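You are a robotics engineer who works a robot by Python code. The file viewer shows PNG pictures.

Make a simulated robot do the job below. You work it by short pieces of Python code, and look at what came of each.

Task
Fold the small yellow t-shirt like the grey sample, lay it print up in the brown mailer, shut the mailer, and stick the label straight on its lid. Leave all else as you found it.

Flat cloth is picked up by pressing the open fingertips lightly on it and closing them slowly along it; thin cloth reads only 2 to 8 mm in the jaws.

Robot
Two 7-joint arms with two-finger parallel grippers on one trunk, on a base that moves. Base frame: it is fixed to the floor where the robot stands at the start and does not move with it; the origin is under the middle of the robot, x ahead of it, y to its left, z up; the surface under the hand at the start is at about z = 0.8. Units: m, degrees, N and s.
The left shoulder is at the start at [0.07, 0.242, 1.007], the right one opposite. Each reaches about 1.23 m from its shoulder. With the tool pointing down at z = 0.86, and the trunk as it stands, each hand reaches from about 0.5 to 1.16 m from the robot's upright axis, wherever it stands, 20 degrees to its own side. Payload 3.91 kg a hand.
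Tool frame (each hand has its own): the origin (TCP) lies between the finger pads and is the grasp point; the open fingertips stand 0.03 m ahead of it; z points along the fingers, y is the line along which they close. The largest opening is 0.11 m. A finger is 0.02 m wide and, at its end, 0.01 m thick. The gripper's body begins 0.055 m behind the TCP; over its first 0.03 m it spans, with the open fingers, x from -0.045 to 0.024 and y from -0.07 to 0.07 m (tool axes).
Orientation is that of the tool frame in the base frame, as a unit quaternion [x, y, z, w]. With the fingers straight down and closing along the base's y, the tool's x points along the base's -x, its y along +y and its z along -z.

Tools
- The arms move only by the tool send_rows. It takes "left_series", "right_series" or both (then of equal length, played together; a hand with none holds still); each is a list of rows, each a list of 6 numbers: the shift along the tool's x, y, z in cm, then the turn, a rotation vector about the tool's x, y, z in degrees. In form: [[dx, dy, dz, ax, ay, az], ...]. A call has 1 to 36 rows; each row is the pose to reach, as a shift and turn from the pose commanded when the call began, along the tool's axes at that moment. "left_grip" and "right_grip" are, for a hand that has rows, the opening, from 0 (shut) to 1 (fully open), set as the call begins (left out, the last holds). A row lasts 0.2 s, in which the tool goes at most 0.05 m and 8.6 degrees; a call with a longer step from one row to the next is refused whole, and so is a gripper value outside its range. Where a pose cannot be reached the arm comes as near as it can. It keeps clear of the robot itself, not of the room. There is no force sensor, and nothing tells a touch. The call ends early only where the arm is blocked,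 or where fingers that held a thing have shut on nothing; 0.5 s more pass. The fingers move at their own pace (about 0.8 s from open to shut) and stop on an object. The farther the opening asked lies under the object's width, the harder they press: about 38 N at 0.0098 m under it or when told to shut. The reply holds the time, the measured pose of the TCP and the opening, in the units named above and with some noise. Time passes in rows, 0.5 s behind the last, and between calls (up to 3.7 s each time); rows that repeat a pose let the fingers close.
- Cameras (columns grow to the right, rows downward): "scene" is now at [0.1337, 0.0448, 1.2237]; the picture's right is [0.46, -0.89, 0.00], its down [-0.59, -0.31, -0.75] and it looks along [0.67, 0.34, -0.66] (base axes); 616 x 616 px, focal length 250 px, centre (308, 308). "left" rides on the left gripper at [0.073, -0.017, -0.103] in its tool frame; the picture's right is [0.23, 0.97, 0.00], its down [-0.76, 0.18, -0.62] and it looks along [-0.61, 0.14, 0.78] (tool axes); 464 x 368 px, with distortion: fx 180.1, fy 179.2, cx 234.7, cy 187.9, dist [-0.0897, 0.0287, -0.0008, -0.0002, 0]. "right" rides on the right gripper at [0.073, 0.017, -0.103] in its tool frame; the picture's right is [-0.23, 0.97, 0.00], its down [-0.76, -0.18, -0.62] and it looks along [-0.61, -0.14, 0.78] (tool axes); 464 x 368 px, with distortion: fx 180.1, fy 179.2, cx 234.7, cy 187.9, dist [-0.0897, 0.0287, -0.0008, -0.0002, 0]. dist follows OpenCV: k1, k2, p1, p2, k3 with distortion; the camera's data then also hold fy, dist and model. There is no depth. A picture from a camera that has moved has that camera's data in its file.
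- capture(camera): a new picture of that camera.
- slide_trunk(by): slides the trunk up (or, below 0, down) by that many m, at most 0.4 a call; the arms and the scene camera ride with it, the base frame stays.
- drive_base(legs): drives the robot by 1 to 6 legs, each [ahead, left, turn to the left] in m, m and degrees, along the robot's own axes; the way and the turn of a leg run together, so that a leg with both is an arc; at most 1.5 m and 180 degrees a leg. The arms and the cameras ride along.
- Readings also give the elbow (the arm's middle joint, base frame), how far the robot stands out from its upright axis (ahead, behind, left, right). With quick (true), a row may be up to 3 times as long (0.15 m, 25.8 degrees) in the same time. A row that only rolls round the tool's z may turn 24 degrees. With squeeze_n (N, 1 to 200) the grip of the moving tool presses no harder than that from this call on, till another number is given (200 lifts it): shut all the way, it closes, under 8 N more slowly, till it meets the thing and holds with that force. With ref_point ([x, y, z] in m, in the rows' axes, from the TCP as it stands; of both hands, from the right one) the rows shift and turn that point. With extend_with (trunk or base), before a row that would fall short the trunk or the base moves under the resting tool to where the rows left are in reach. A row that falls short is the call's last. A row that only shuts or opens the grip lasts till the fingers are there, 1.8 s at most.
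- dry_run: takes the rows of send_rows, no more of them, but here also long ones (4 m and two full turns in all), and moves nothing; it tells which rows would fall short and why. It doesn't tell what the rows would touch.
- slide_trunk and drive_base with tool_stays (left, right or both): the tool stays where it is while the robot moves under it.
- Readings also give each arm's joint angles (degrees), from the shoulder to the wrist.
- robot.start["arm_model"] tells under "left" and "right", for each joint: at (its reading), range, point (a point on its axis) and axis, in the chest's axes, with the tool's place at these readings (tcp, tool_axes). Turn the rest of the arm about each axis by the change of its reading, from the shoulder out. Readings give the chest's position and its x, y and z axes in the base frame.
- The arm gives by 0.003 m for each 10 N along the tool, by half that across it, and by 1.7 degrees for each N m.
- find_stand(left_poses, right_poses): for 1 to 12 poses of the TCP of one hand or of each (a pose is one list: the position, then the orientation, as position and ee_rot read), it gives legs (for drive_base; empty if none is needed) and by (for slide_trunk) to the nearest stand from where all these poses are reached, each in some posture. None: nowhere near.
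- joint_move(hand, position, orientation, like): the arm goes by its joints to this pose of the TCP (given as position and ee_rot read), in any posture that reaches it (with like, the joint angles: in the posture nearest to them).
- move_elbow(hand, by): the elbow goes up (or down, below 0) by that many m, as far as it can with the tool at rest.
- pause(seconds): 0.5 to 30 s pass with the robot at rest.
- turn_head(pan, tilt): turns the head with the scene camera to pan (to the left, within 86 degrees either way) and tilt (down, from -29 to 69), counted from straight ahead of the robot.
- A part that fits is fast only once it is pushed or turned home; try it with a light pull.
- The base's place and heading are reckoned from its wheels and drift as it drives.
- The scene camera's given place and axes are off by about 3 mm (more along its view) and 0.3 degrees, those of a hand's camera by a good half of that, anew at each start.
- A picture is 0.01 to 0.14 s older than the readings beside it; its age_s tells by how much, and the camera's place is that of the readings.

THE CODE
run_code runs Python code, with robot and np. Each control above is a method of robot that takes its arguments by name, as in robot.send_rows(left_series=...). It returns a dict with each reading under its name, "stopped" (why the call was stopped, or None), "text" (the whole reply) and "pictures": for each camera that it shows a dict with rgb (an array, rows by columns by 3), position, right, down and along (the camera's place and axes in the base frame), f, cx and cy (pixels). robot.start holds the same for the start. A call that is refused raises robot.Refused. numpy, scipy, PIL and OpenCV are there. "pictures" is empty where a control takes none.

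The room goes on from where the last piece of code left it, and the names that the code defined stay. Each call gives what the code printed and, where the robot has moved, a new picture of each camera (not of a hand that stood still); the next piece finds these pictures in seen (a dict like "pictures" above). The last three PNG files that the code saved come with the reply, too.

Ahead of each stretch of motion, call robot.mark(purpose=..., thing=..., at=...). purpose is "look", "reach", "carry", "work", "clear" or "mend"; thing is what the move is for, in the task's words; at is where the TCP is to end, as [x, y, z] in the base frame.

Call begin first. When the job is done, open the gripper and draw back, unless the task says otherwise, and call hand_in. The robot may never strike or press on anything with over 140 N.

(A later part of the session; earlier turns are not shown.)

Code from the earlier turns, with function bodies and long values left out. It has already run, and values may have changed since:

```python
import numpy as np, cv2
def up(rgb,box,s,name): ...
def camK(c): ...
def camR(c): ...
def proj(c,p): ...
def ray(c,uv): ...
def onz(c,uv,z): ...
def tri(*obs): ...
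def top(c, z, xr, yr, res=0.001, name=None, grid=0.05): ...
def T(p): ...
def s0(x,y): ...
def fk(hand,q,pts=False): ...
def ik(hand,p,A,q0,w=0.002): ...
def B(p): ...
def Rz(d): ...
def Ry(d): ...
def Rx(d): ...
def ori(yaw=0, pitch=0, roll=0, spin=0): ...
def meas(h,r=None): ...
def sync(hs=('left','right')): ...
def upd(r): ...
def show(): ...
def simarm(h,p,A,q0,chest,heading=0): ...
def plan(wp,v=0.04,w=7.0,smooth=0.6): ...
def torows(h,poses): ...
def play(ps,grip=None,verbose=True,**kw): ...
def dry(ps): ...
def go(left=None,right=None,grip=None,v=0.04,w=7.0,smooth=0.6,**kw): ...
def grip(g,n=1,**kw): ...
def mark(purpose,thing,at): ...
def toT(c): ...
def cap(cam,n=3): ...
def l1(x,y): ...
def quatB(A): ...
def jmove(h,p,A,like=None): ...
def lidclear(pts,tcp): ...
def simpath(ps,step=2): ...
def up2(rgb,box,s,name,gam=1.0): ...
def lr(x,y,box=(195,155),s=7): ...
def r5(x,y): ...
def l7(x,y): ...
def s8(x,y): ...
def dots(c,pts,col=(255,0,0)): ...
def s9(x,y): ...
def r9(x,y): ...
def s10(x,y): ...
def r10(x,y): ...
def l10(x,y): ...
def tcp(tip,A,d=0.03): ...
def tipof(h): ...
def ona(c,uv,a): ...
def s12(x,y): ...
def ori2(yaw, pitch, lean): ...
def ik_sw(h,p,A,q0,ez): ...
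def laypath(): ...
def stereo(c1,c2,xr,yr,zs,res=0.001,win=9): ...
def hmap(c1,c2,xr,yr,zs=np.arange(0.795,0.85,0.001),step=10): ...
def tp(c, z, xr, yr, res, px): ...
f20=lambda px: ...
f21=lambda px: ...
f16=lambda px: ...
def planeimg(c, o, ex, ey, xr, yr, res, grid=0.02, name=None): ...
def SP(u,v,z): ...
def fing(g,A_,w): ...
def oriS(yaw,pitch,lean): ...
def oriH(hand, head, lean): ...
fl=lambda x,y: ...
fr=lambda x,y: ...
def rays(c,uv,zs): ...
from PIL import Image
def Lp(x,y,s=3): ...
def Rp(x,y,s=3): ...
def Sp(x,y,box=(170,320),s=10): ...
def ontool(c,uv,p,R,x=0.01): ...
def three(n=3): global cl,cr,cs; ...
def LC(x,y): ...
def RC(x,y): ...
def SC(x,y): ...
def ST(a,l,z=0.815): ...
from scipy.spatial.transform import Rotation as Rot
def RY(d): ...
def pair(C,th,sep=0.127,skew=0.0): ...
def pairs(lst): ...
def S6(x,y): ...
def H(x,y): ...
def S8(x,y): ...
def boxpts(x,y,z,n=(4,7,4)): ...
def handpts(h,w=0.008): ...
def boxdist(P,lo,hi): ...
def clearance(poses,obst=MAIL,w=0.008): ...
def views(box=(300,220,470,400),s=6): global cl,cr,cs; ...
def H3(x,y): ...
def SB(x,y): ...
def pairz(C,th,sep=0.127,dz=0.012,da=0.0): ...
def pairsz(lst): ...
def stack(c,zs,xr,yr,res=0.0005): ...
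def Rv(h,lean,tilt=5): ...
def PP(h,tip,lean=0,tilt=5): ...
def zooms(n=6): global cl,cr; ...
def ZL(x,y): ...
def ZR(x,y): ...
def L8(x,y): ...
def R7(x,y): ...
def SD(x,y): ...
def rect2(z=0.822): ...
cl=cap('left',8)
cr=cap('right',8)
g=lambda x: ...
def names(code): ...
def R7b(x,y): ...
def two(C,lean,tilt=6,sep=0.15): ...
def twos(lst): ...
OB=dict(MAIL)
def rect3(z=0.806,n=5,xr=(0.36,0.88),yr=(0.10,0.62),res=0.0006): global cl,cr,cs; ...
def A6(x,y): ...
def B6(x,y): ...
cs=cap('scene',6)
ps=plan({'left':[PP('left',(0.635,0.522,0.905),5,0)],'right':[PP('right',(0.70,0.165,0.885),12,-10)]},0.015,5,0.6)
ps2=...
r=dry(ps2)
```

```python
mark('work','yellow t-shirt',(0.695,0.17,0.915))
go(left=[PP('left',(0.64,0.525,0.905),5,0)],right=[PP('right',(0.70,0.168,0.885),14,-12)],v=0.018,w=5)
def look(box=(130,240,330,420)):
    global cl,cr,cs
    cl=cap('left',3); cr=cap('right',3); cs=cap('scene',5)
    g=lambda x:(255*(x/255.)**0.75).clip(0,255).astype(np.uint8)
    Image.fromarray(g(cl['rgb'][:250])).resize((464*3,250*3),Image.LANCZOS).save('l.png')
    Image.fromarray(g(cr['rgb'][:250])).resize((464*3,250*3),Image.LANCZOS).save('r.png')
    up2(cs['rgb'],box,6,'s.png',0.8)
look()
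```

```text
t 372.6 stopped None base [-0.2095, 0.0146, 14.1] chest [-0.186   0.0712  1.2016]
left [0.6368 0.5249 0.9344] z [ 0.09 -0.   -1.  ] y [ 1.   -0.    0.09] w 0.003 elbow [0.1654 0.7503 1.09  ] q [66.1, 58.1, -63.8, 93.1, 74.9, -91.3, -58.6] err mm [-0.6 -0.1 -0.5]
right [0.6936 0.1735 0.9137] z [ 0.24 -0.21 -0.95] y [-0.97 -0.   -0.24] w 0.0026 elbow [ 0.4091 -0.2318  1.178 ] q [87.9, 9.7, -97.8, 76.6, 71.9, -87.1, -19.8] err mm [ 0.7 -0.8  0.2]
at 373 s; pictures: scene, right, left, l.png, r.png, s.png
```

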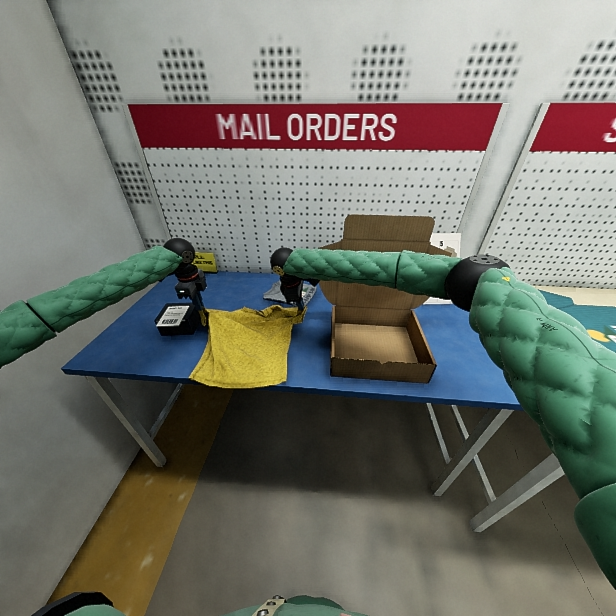

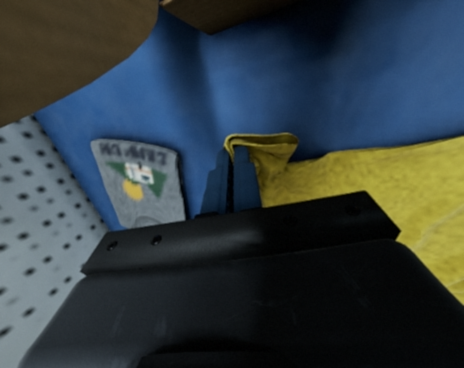

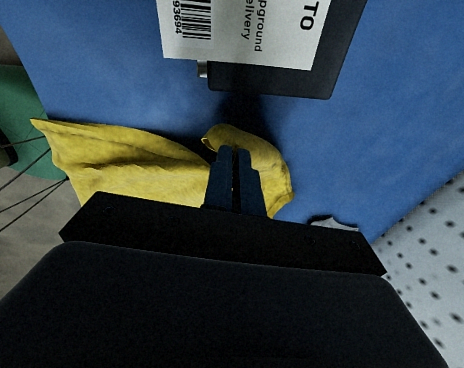

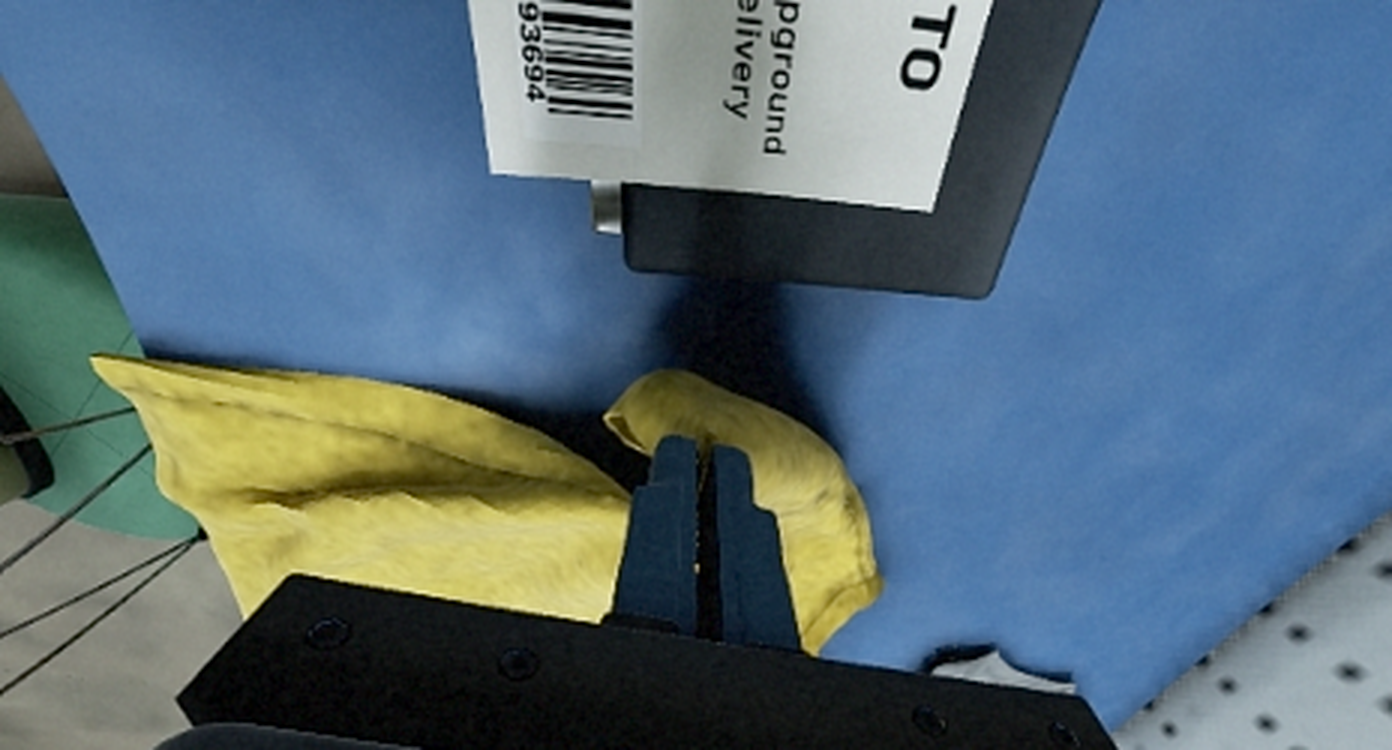

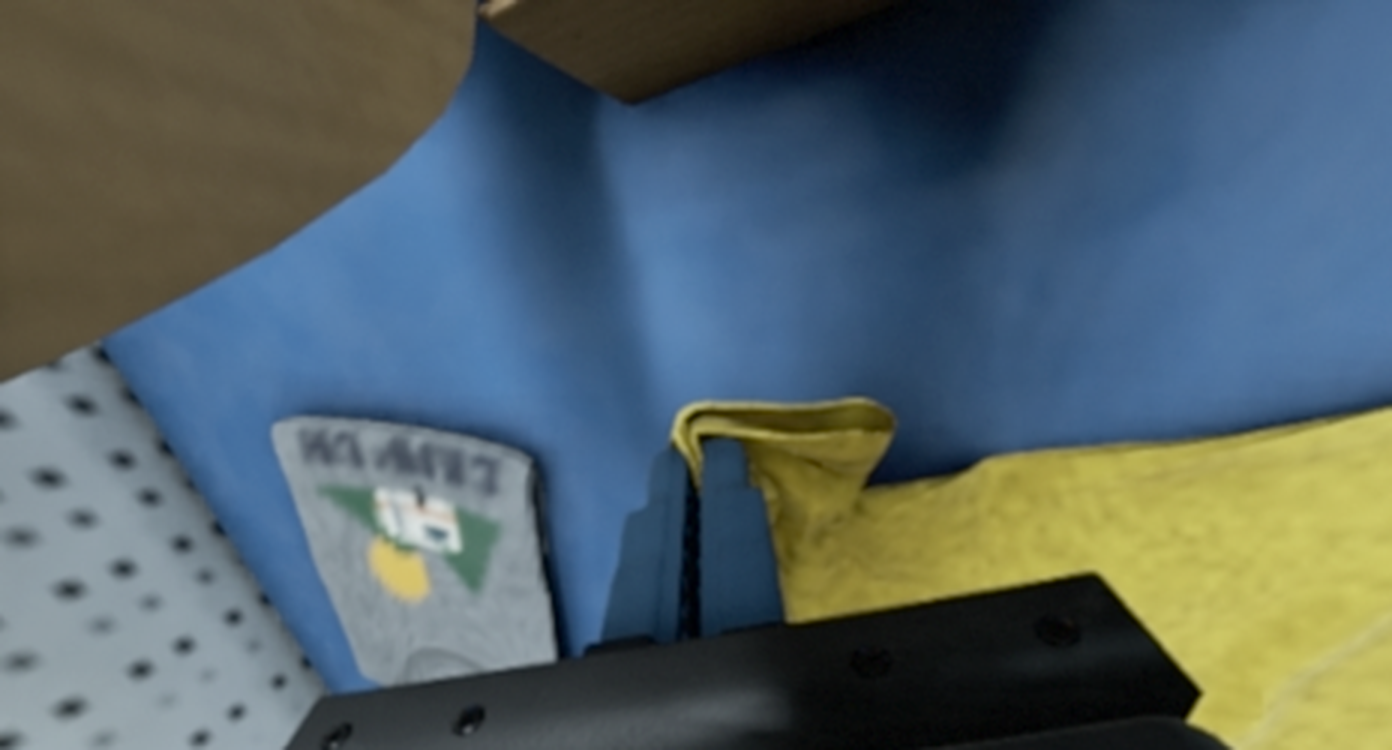

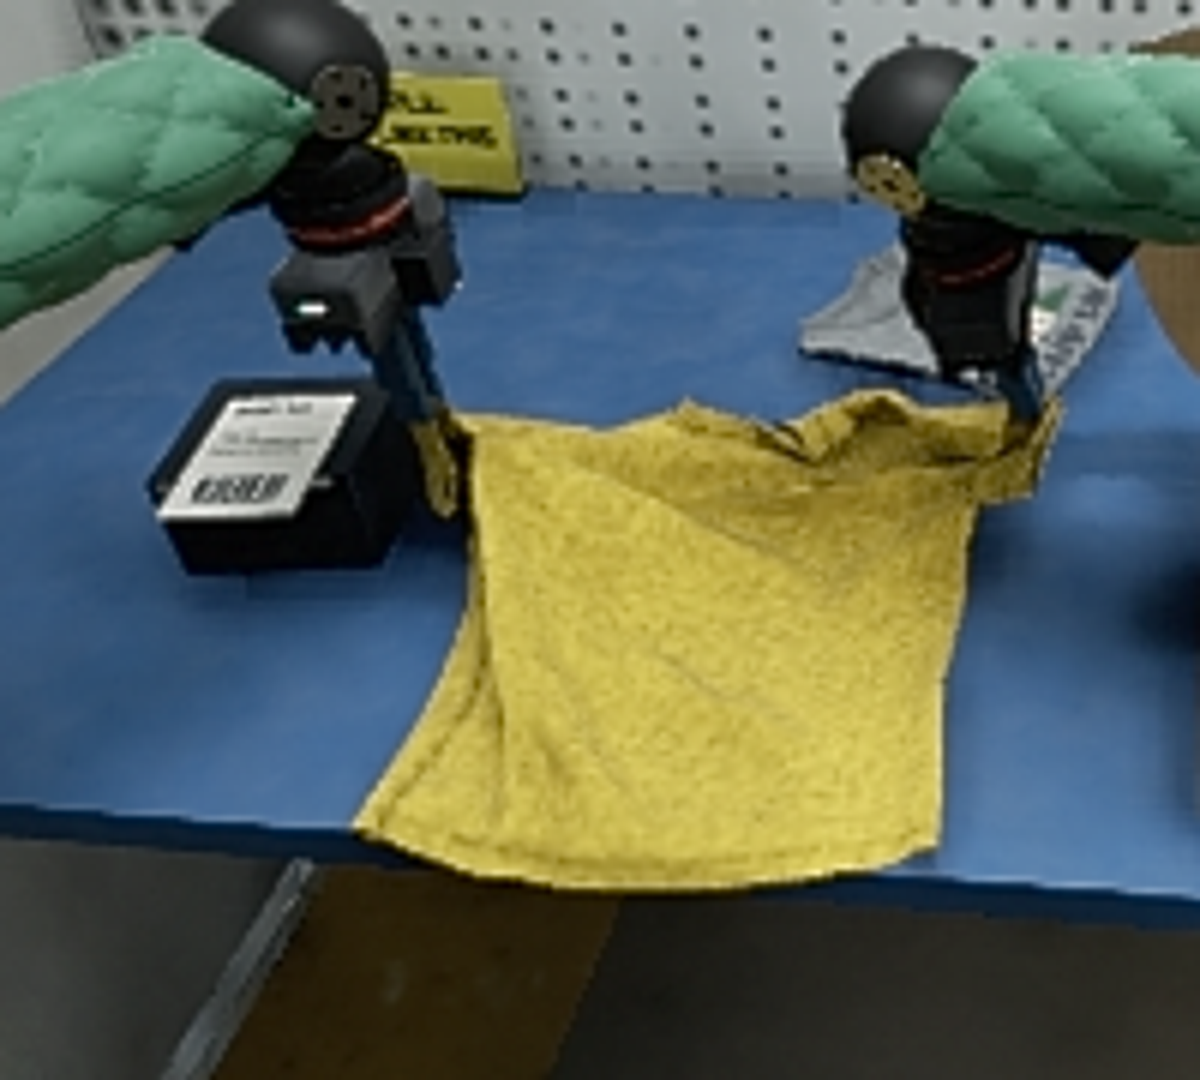

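```python
print(tri((cl,H3(610,415)),(cs,Sp(445,515,(130,240),6))))
print(tri((cl,H3(880,590)),(cs,Sp(590,432,(130,240),6))))
RZ=lambda d:Rot.from_euler('z',d,degrees=True).as_matrix()
def PY(h,tip,lean,tilt,yaw):
    A=RZ(yaw)@Rv(h,lean,tilt); return (tcp(np.array(tip,float),A),A)
ps=plan({'left':[PY('left',(0.645,0.523,0.90),55,0,25),PY('left',(0.63,0.515,0.815),55,0,25)]},0.015,7,0.6)
clearance(ps,obst=OB); simpath(ps); r=dry(ps); print(r['text'][:300])
```

```text
(array([0.61155552, 0.51288881, 0.85217389]), [0.0014484848802726227, 0.001448484880272669])
(array([0.73109418, 0.45987509, 0.84948498]), [0.01593204196509096, 0.01593204196509101])
left {'lid': (0.354, 'body2'), 'front': (0.339, 'body2'), 'lwall': (0.339, 'body2'), 'rwall': (0.626, 'body2'), 'disp': (0.033, 'fingers')}
left q [ 46.  61. -66. 110.  11. -70.  -5.] elbow [0.1  0.77 1.02] lid clear 0.333 ik err 0.0 lmax 0.78
dry: 16 rows; every row is in reach
every row is in reach
at 373 s; pictures: scene
```

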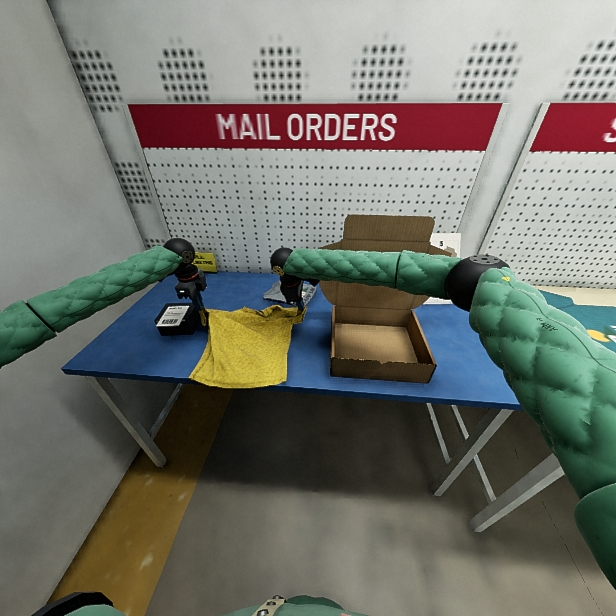

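```python
mark('work','yellow t-shirt',(0.625,0.513,0.917))
go(left=[PY('left',(0.648,0.523,0.90),58,0,25)],v=0.015,w=7)
look()
```

```text
t 375.5 stopped None base [-0.2095, 0.0146, 14.1] chest [-0.1868  0.0713  1.2017]
left [0.6241 0.5115 0.9156] z [ 0.77  0.36 -0.53] y [0.48 0.22 0.85] w 0.003 elbow [0.0989 0.7771 1.052 ] q [53.2, 63.4, -65.1, 113.2, 14.5, -73.3, -8.2] err mm [-0.9 -0.7 -0.3]
right [0.6935 0.1737 0.9135] z [ 0.24 -0.21 -0.95] y [-0.97 -0.   -0.24] w 0.0026 elbow [ 0.4093 -0.2309  1.177 ] q [87.9, 9.7, -97.8, 76.5, 72.0, -87.1, -19.9] err mm [ 0.6 -0.6  0. ]
at 376 s; pictures: scene, left, l.png, r.png, s.png
```

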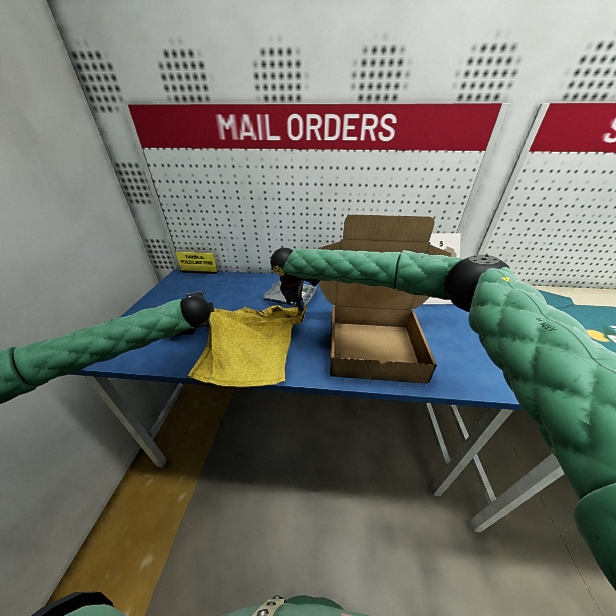

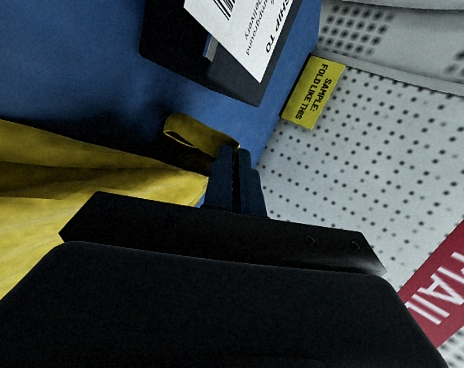

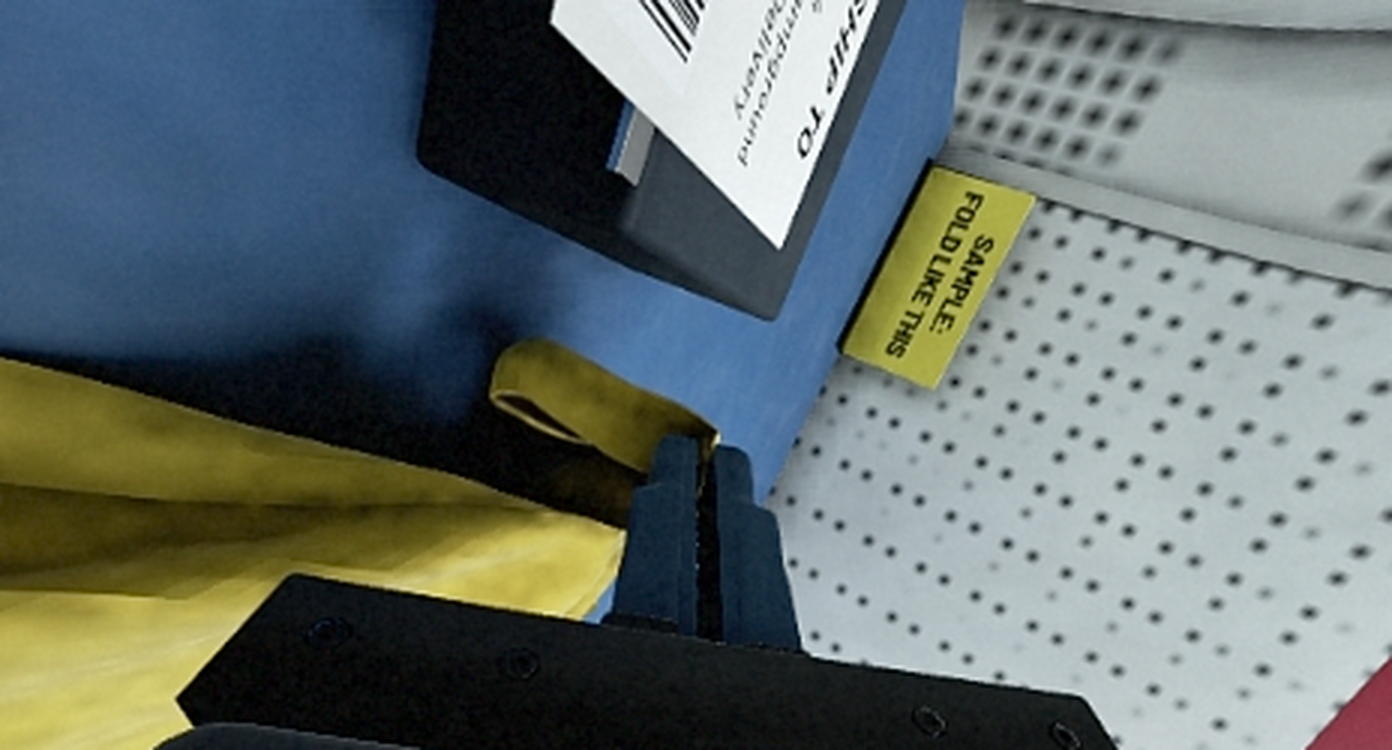

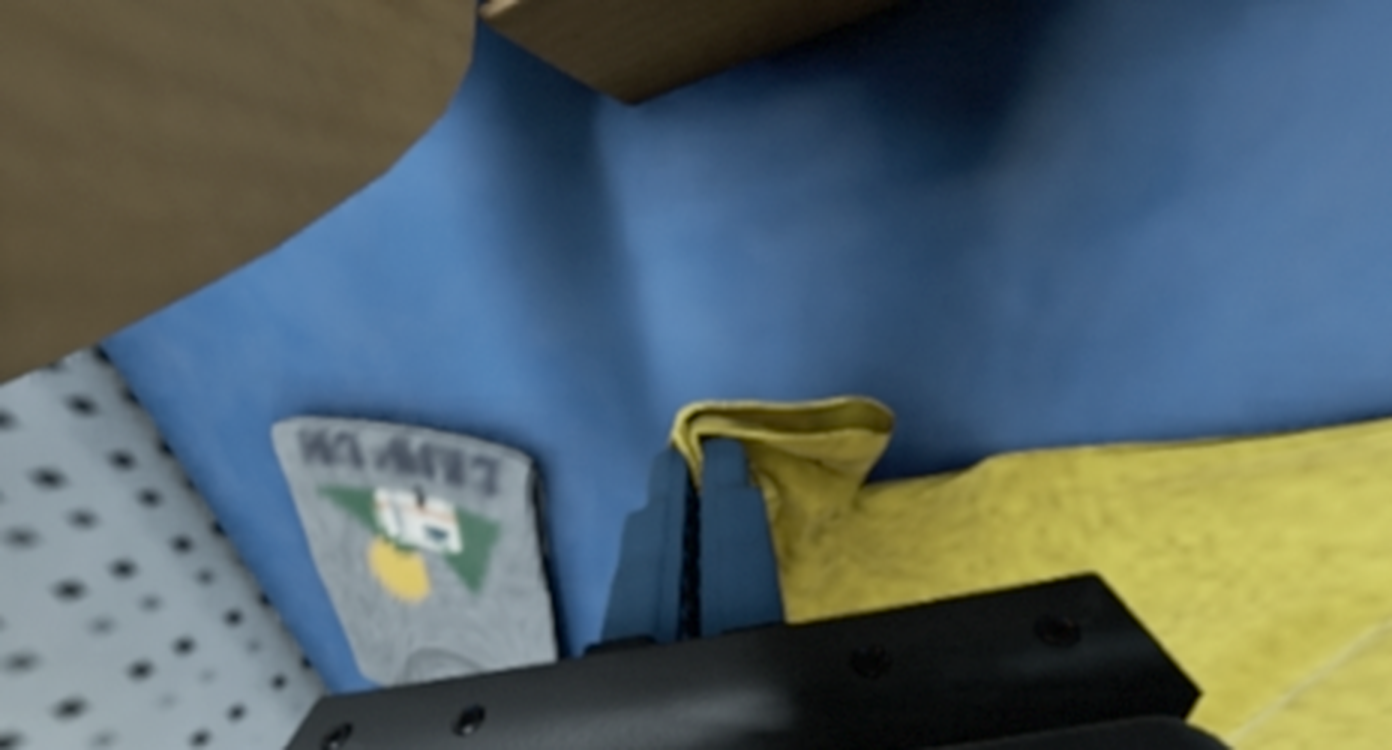

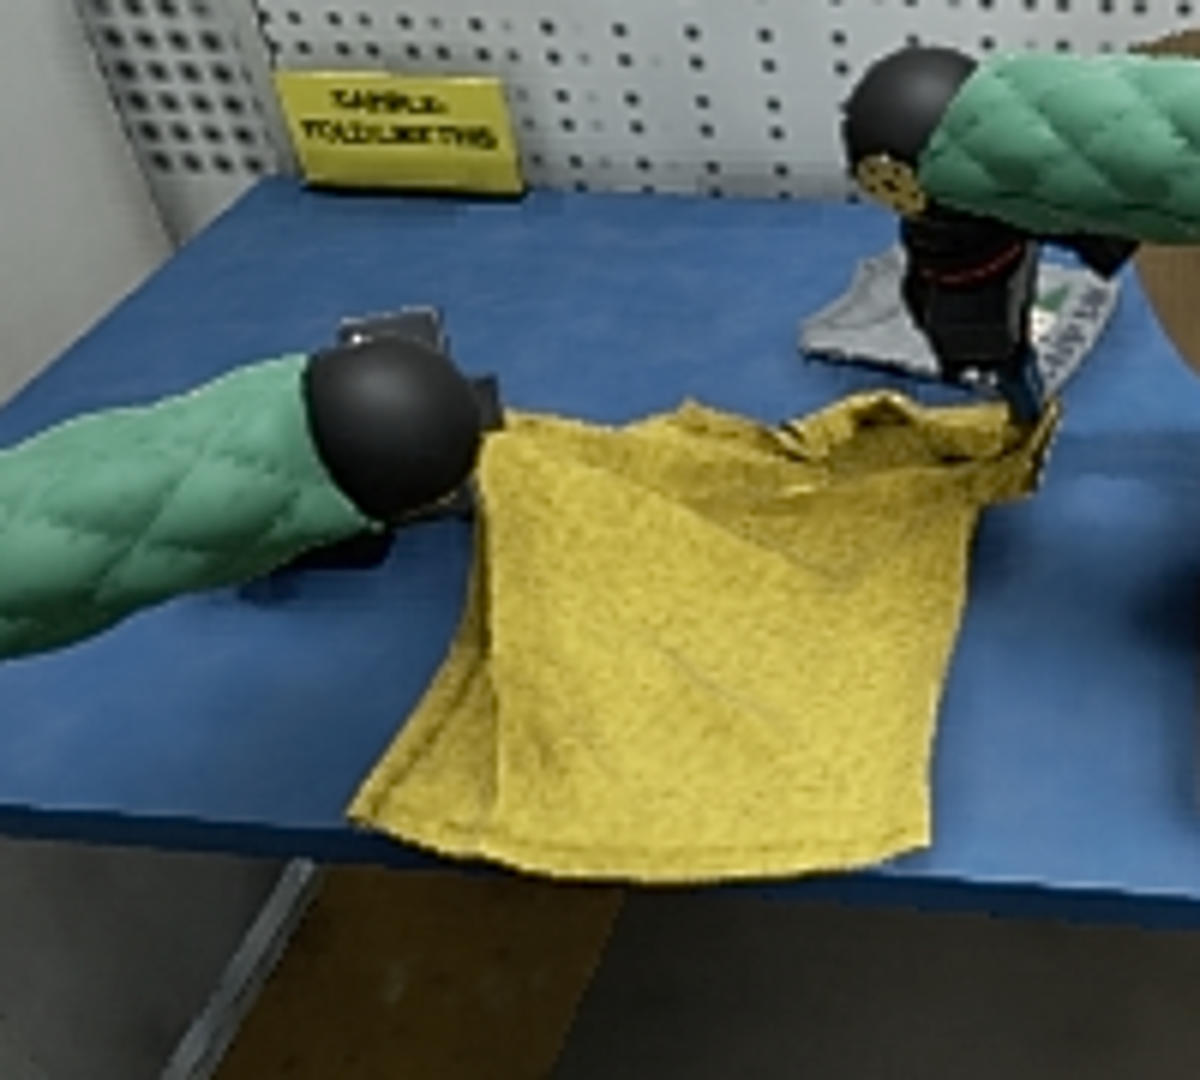

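```python
wl=[PY('left',(0.668,0.535,0.866),45,0,20),PY('left',(0.662,0.53,0.848),42,0,18),PY('left',(0.635,0.505,0.83),35,0,12),PY('left',(0.615,0.492,0.815),28,0,8)]
wr=[PP('right',(0.70,0.160,0.868),17,-13),PP('right',(0.70,0.152,0.858),19,-14),PP('right',(0.70,0.138,0.845),22,-15),PP('right',(0.70,0.128,0.832),26,-16)]
ps=plan({'left':wl,'right':wr},0.013,6,0.5)
clearance(ps,obst=OB); simpath(ps); r=dry(ps); print(r['text'][:300])
```

```text
left {'lid': (0.342, 'body'), 'front': (0.355, 'body2'), 'lwall': (0.355, 'body2'), 'rwall': (0.639, 'body2'), 'disp': (0.019, 'fingers')}
right {'lid': (0.01, 'body'), 'front': (0.14, 'cam'), 'lwall': (0.054, 'cam'), 'rwall': (0.303, 'cam'), 'disp': (0.34, 'body')}
left q [ 55.  63. -68. 106.  51. -68. -36.] elbow [0.11 0.77 1.06] lid clear 0.334 ik err 0.0 lmax 0.78
right q [  86.   12. -105.   82.   59.  -83.  -10.] elbow [ 0.41 -0.25  1.16] lid clear -0.016 ik err 0.0 lmax 0.21
dry: 11 rows; every row is in reach
every row is in reach
at 376 s; pictures: scene
```

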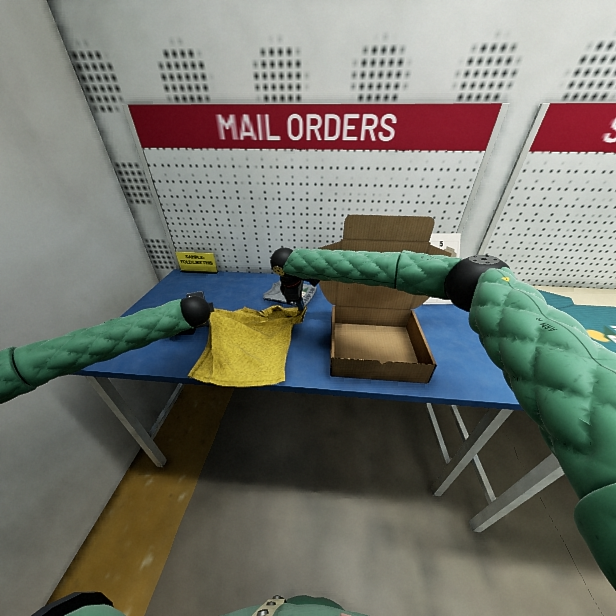

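```python
wr=[PP('right',(0.698,0.162,0.868),17,-14),PP('right',(0.696,0.156,0.858),20,-16),PP('right',(0.694,0.147,0.847),23,-18),PP('right',(0.693,0.14,0.838),26,-19)]
ps=plan({'left':wl,'right':wr},0.011,5,0.5)
clearance({'right':ps['right']},obst=OB)
mark('work','yellow t-shirt',(0.602,0.49,0.842))
play(ps); look()
```

```text
right {'lid': (0.023, 'fingers'), 'front': (0.139, 'cam'), 'lwall': (0.069, 'cam'), 'rwall': (0.324, 'cam'), 'disp': (0.33, 'body2')}
t 378.9 stopped None base [-0.2095, 0.0146, 14.1] chest [-0.1867  0.0715  1.2026]
left [0.6009 0.49   0.8415] z [ 0.46  0.06 -0.88] y [0.88 0.12 0.47] w 0.003 elbow [0.106  0.7764 1.061 ] q [55.9, 63.3, -67.4, 107.1, 50.6, -68.7, -35.5] err mm [-0.2 -0.1  0. ]
right [0.681  0.1496 0.8636] z [ 0.41 -0.33 -0.85] y [-0.9  -0.   -0.44] w 0.0026 elbow [ 0.4088 -0.2369  1.172 ] q [87.7, 10.2, -105.5, 82.0, 59.8, -86.4, -8.3] err mm [ 0.5 -0.2  0.1]
at 379 s; pictures: scene, right, left, l.png, r.png, s.png
```

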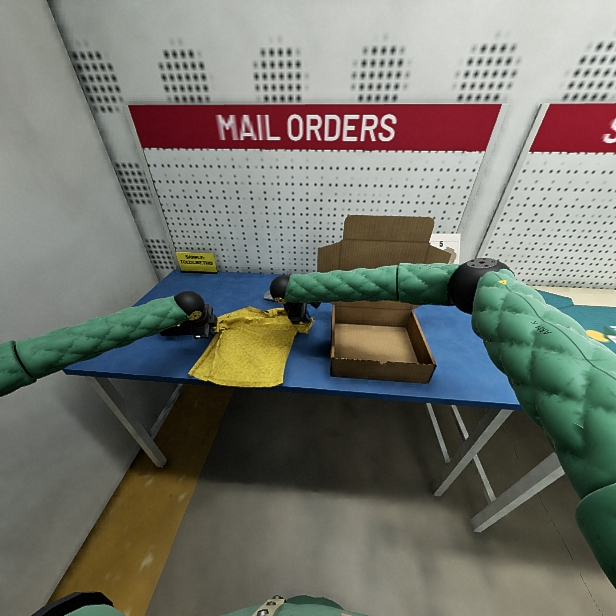

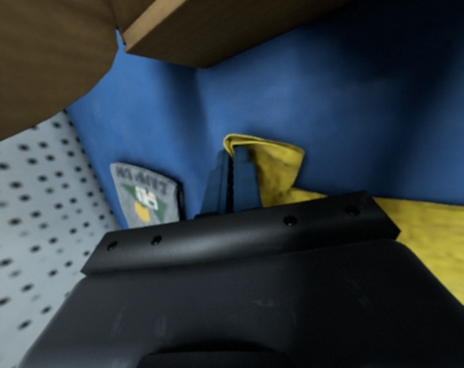

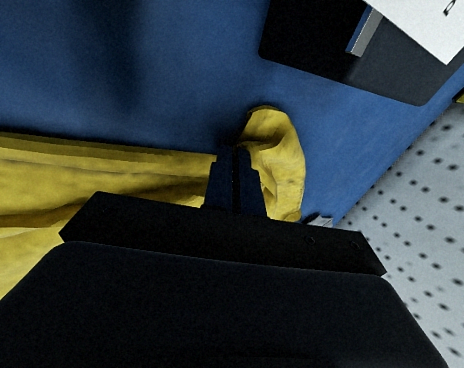

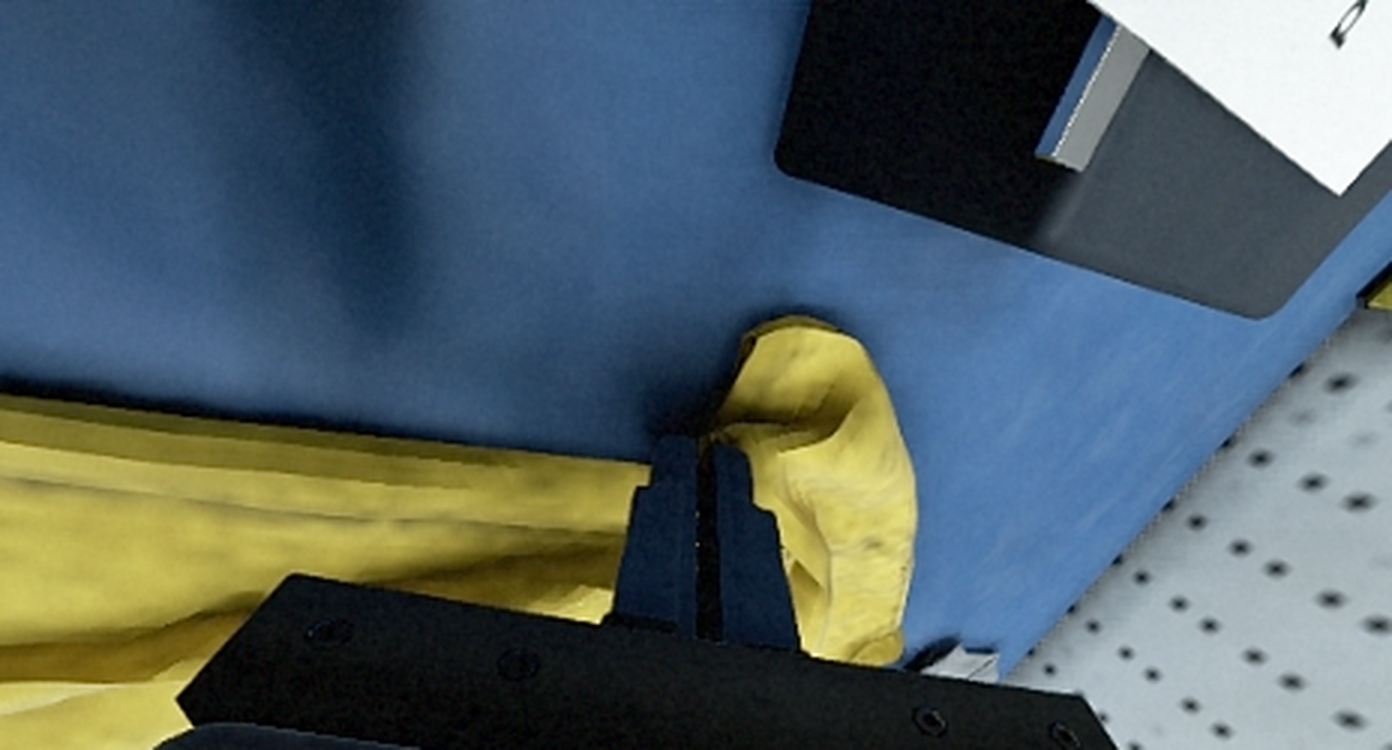

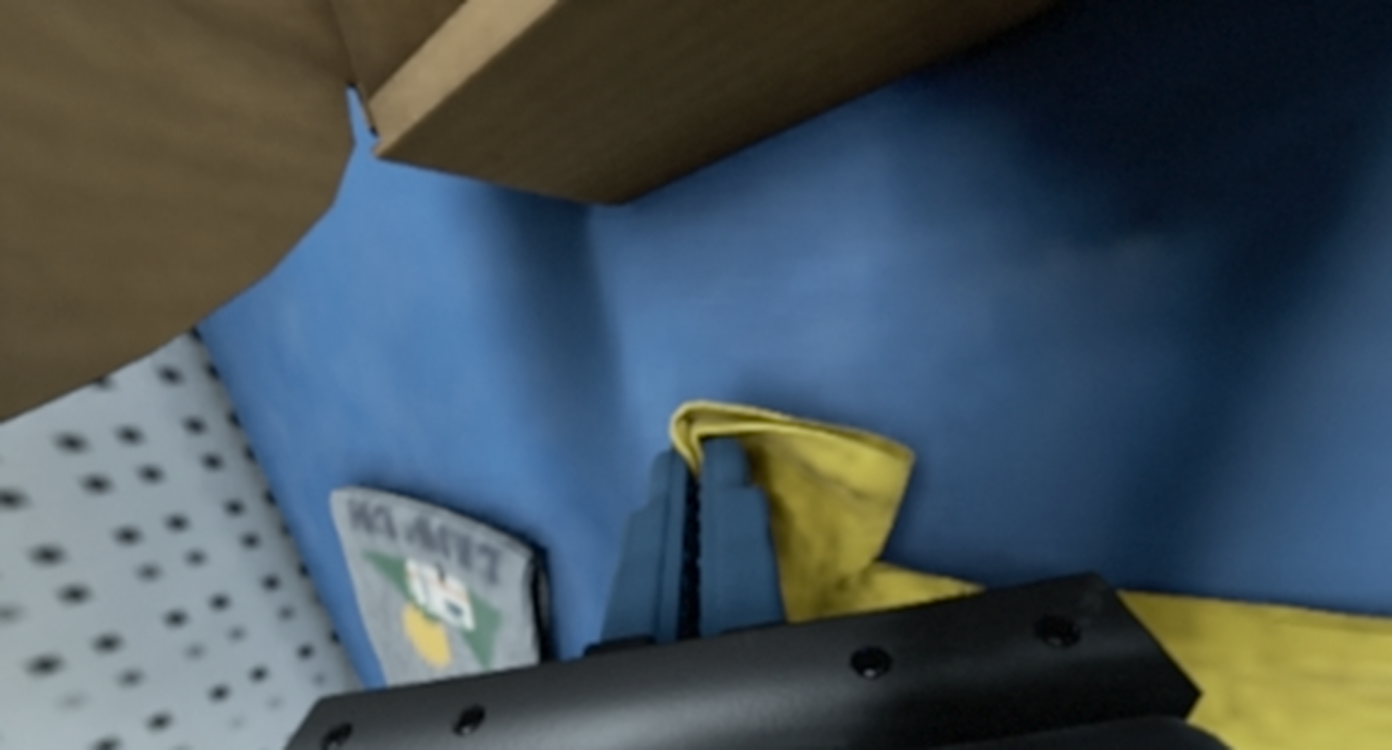

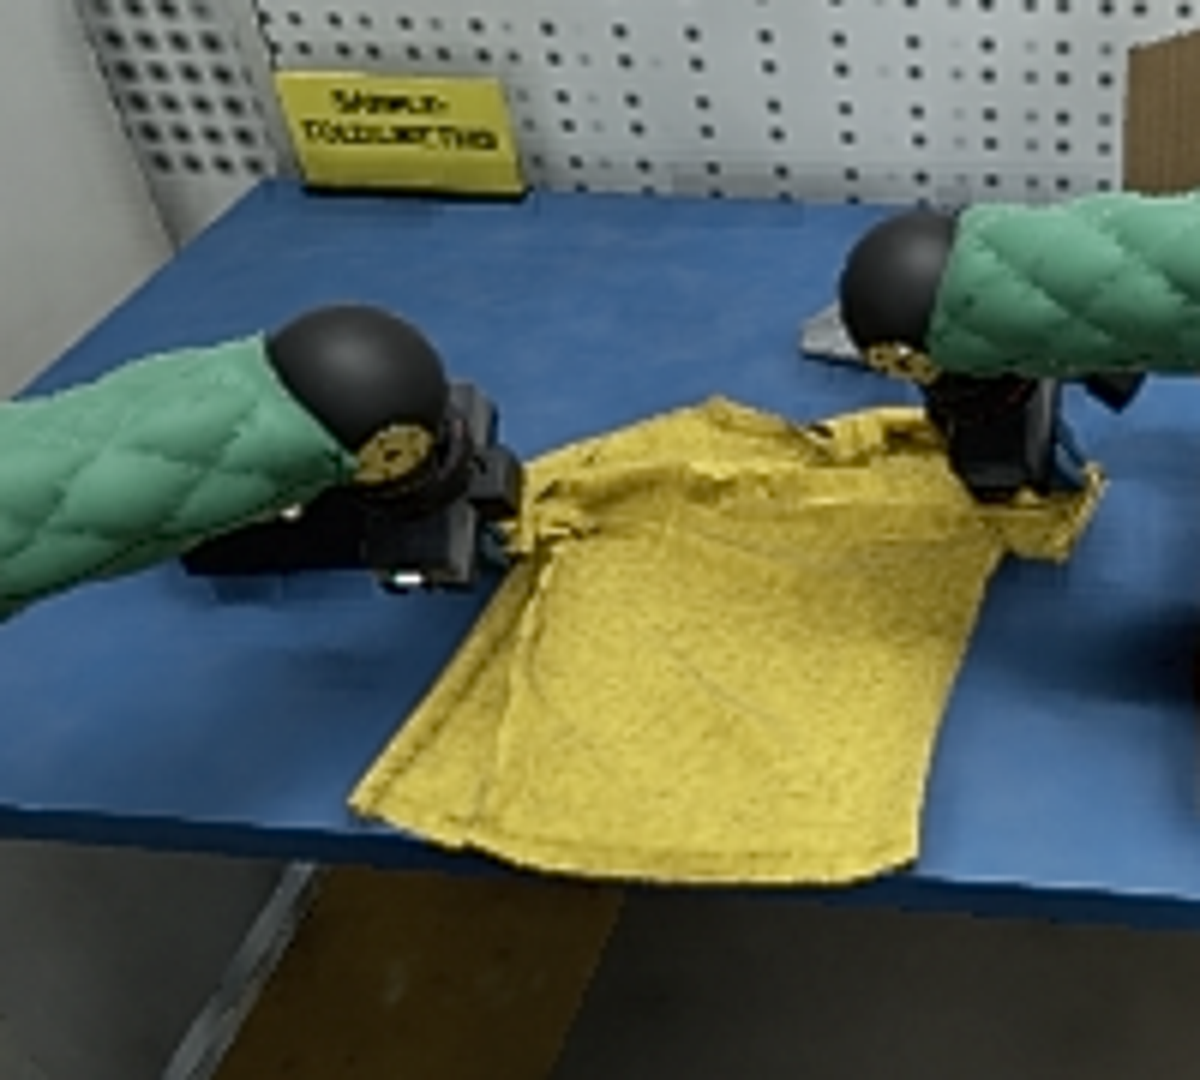

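```python
ps=plan({'left':[PY('left',(0.632,0.524,0.813),24,0,8)],'right':[PP('right',(0.695,0.128,0.818),28,-20)]},0.008,5,0.5)
clearance(ps,obst=OB)
mark('work','yellow t-shirt',(0.62,0.522,0.84))
play(ps); look()
```

```text
left {'lid': (0.343, 'body'), 'front': (0.38, 'body2'), 'lwall': (0.378, 'body'), 'rwall': (0.665, 'body2'), 'disp': (0.024, 'body')}
right {'lid': (0.017, 'fingers'), 'front': (0.126, 'cam'), 'lwall': (0.044, 'cam'), 'rwall': (0.311, 'cam'), 'disp': (0.331, 'body2')}
t 380.9 stopped None base [-0.2095, 0.0145, 14.1] chest [-0.1867  0.0715  1.2026]
left [0.6193 0.522  0.84  ] z [ 0.41  0.06 -0.91] y [0.9  0.13 0.41] w 0.003 elbow [0.1118 0.775  1.065 ] q [57.0, 62.9, -66.9, 102.0, 55.9, -69.5, -41.5] err mm [-0.6 -0.3 -0.4]
right [0.6823 0.1376 0.8432] z [ 0.44 -0.35 -0.83] y [-0.88  0.   -0.47] w 0.0026 elbow [ 0.4076 -0.2418  1.162 ] q [86.7, 10.7, -106.8, 82.3, 56.7, -85.9, -6.1] err mm [ 0.5 -0.6  0.3]
at 381 s; pictures: scene, right, left, l.png, r.png, s.png
```

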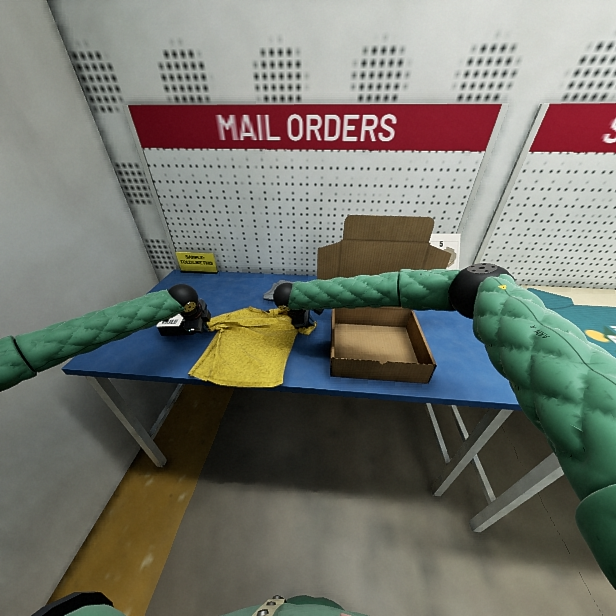

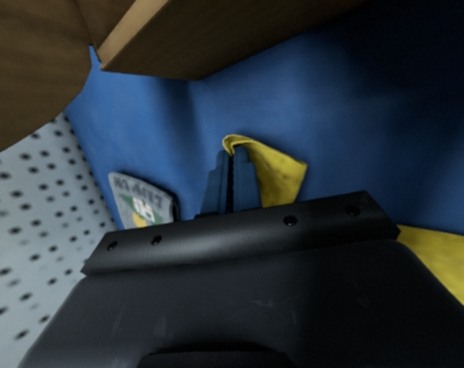

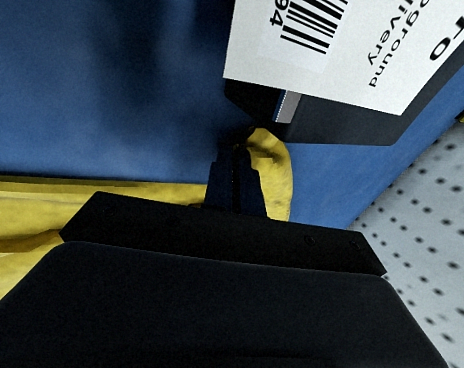

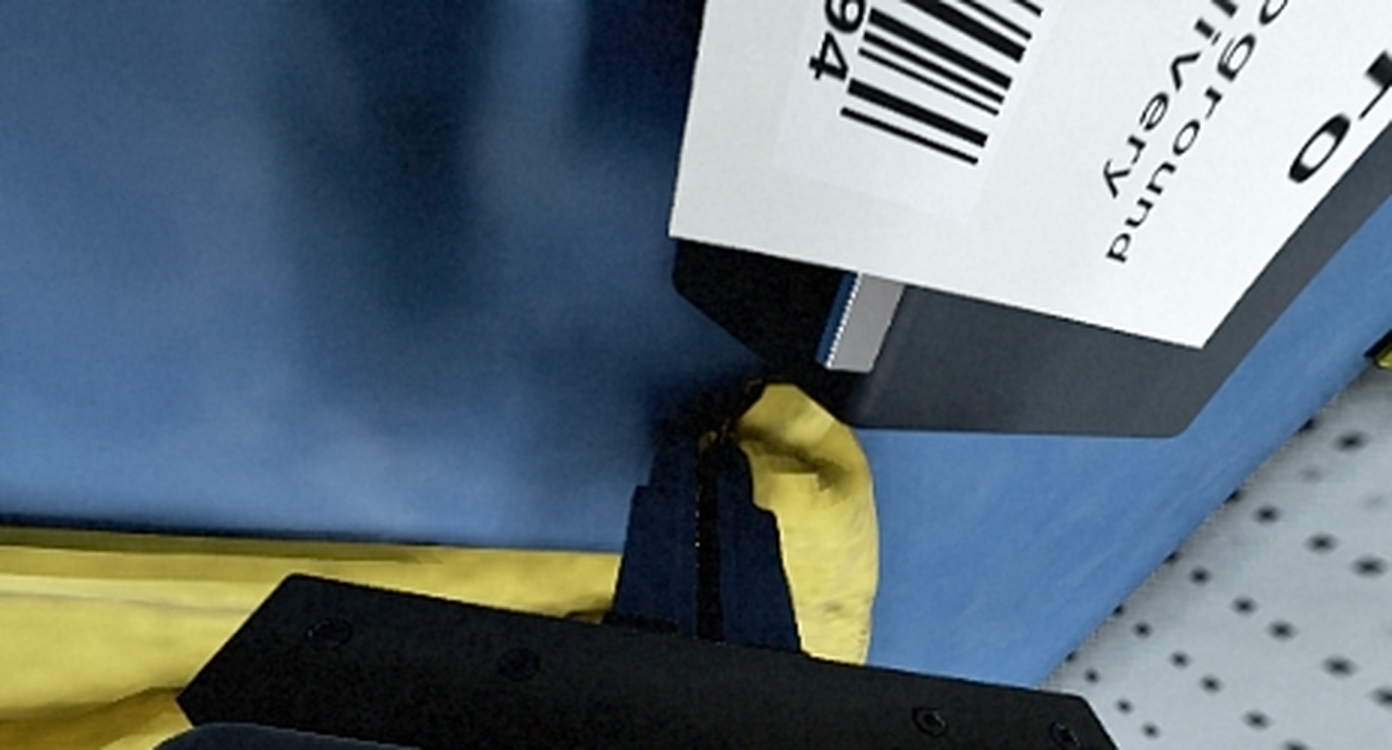

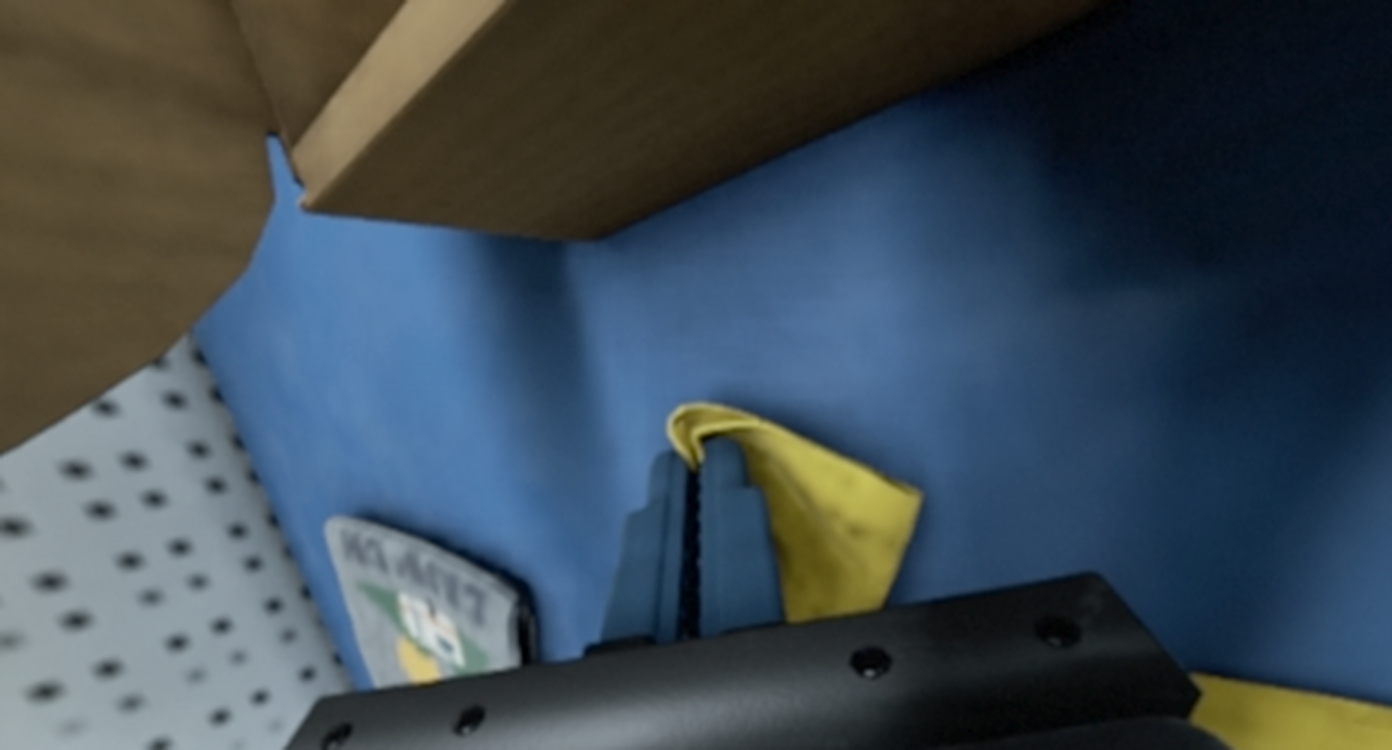

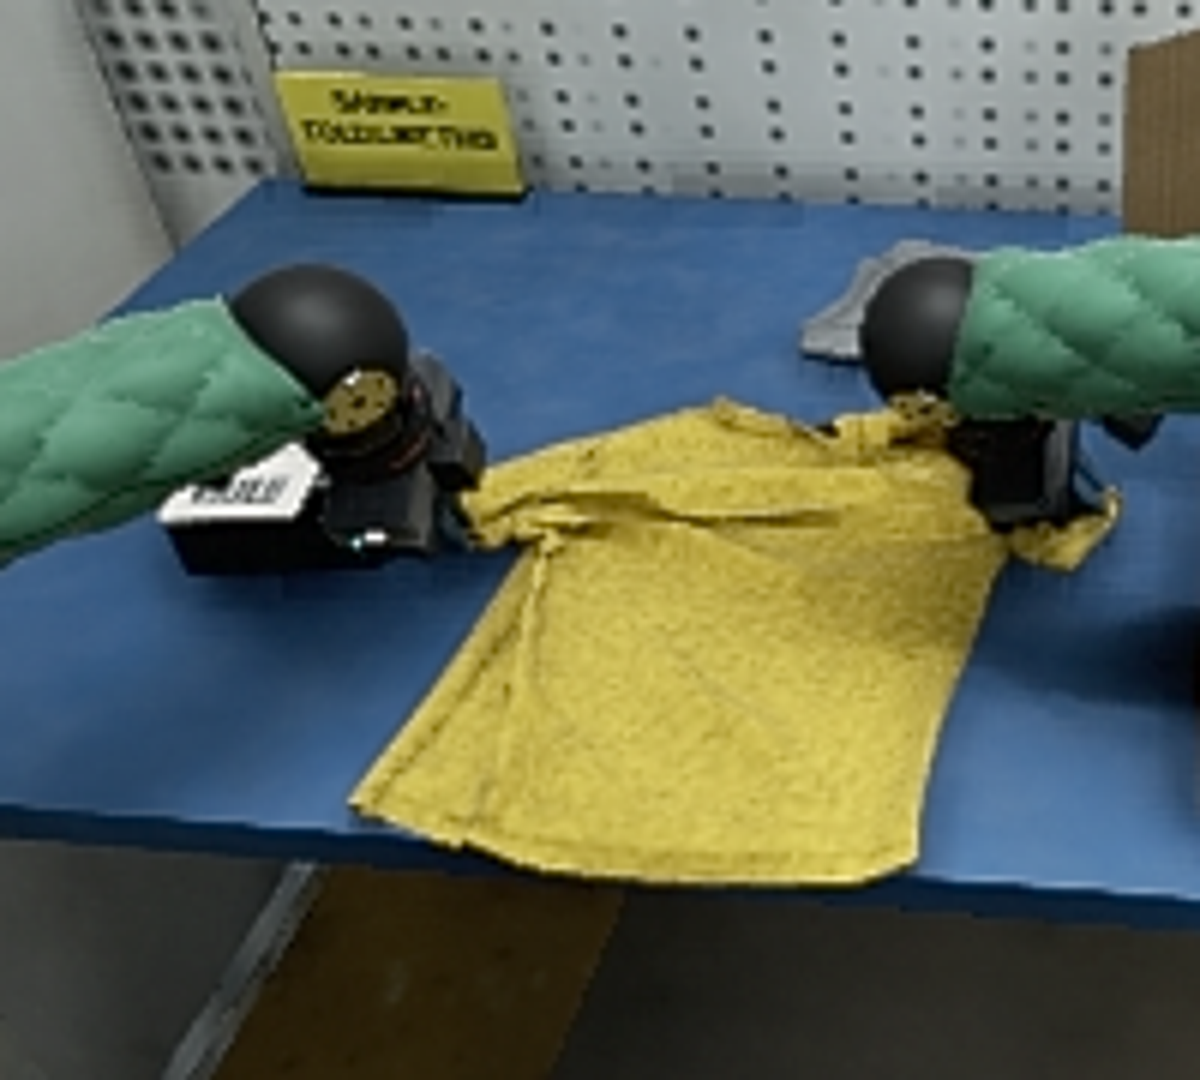

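```python
mark('clear','yellow t-shirt',(0.70,0.46,0.93))
go(left=[PY('left',(0.630,0.525,0.815),24,0,8)],right=[PP('right',(0.696,0.127,0.819),28,-20)],grip={'left':0.31,'right':0.31},v=0.0008,smooth=0,verbose=False)
mark('reach','yellow t-shirt',(0.73,0.47,0.93))
ps=plan({'left':[PY('left',(0.625,0.52,0.87),18,0,6),PP('left',(0.72,0.47,0.92),8,5)],'right':[PP('right',(0.69,0.14,0.87),24,-16),PP('right',(0.735,0.235,0.92),8,0)]},0.025,7,0.5)
clearance(ps,obst=OB)
play(ps); rect3(0.804,5,(0.36,0.90),(0.06,0.64),0.0006)
```

```text
left {'lid': (0.315, 'body'), 'front': (0.414, 'body'), 'lwall': (0.393, 'body'), 'rwall': (0.674, 'body'), 'disp': (0.027, 'body')}
right {'lid': (0.014, 'cam'), 'front': (0.131, 'cam'), 'lwall': (0.052, 'cam'), 'rwall': (0.312, 'cam'), 'disp': (0.307, 'body')}
t 385.0 stopped None base [-0.2095, 0.0145, 14.0] chest [-0.1851  0.0713  1.2015]
left [0.715  0.4724 0.949 ] z [ 0.14 -0.09 -0.99] y [0.99 0.   0.14] w 0.034 elbow [0.2275 0.7018 1.089 ] q [69.9, 50.0, -64.7, 83.7, 76.0, -87.9, -60.3] err mm [-0.8 -0.3 -0.6]
right [0.7306 0.2348 0.9504] z [ 0.14 -0.01 -0.99] y [-0.99  0.   -0.14] w 0.0337 elbow [ 0.4117 -0.1841  1.174 ] q [87.1, 4.7, -91.3, 65.1, 80.3, -83.2, -28.7] err mm [-0.2 -0.2  0.7]
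at 385 s; pictures: scene, right, left, l.png, r.png, s.png
```

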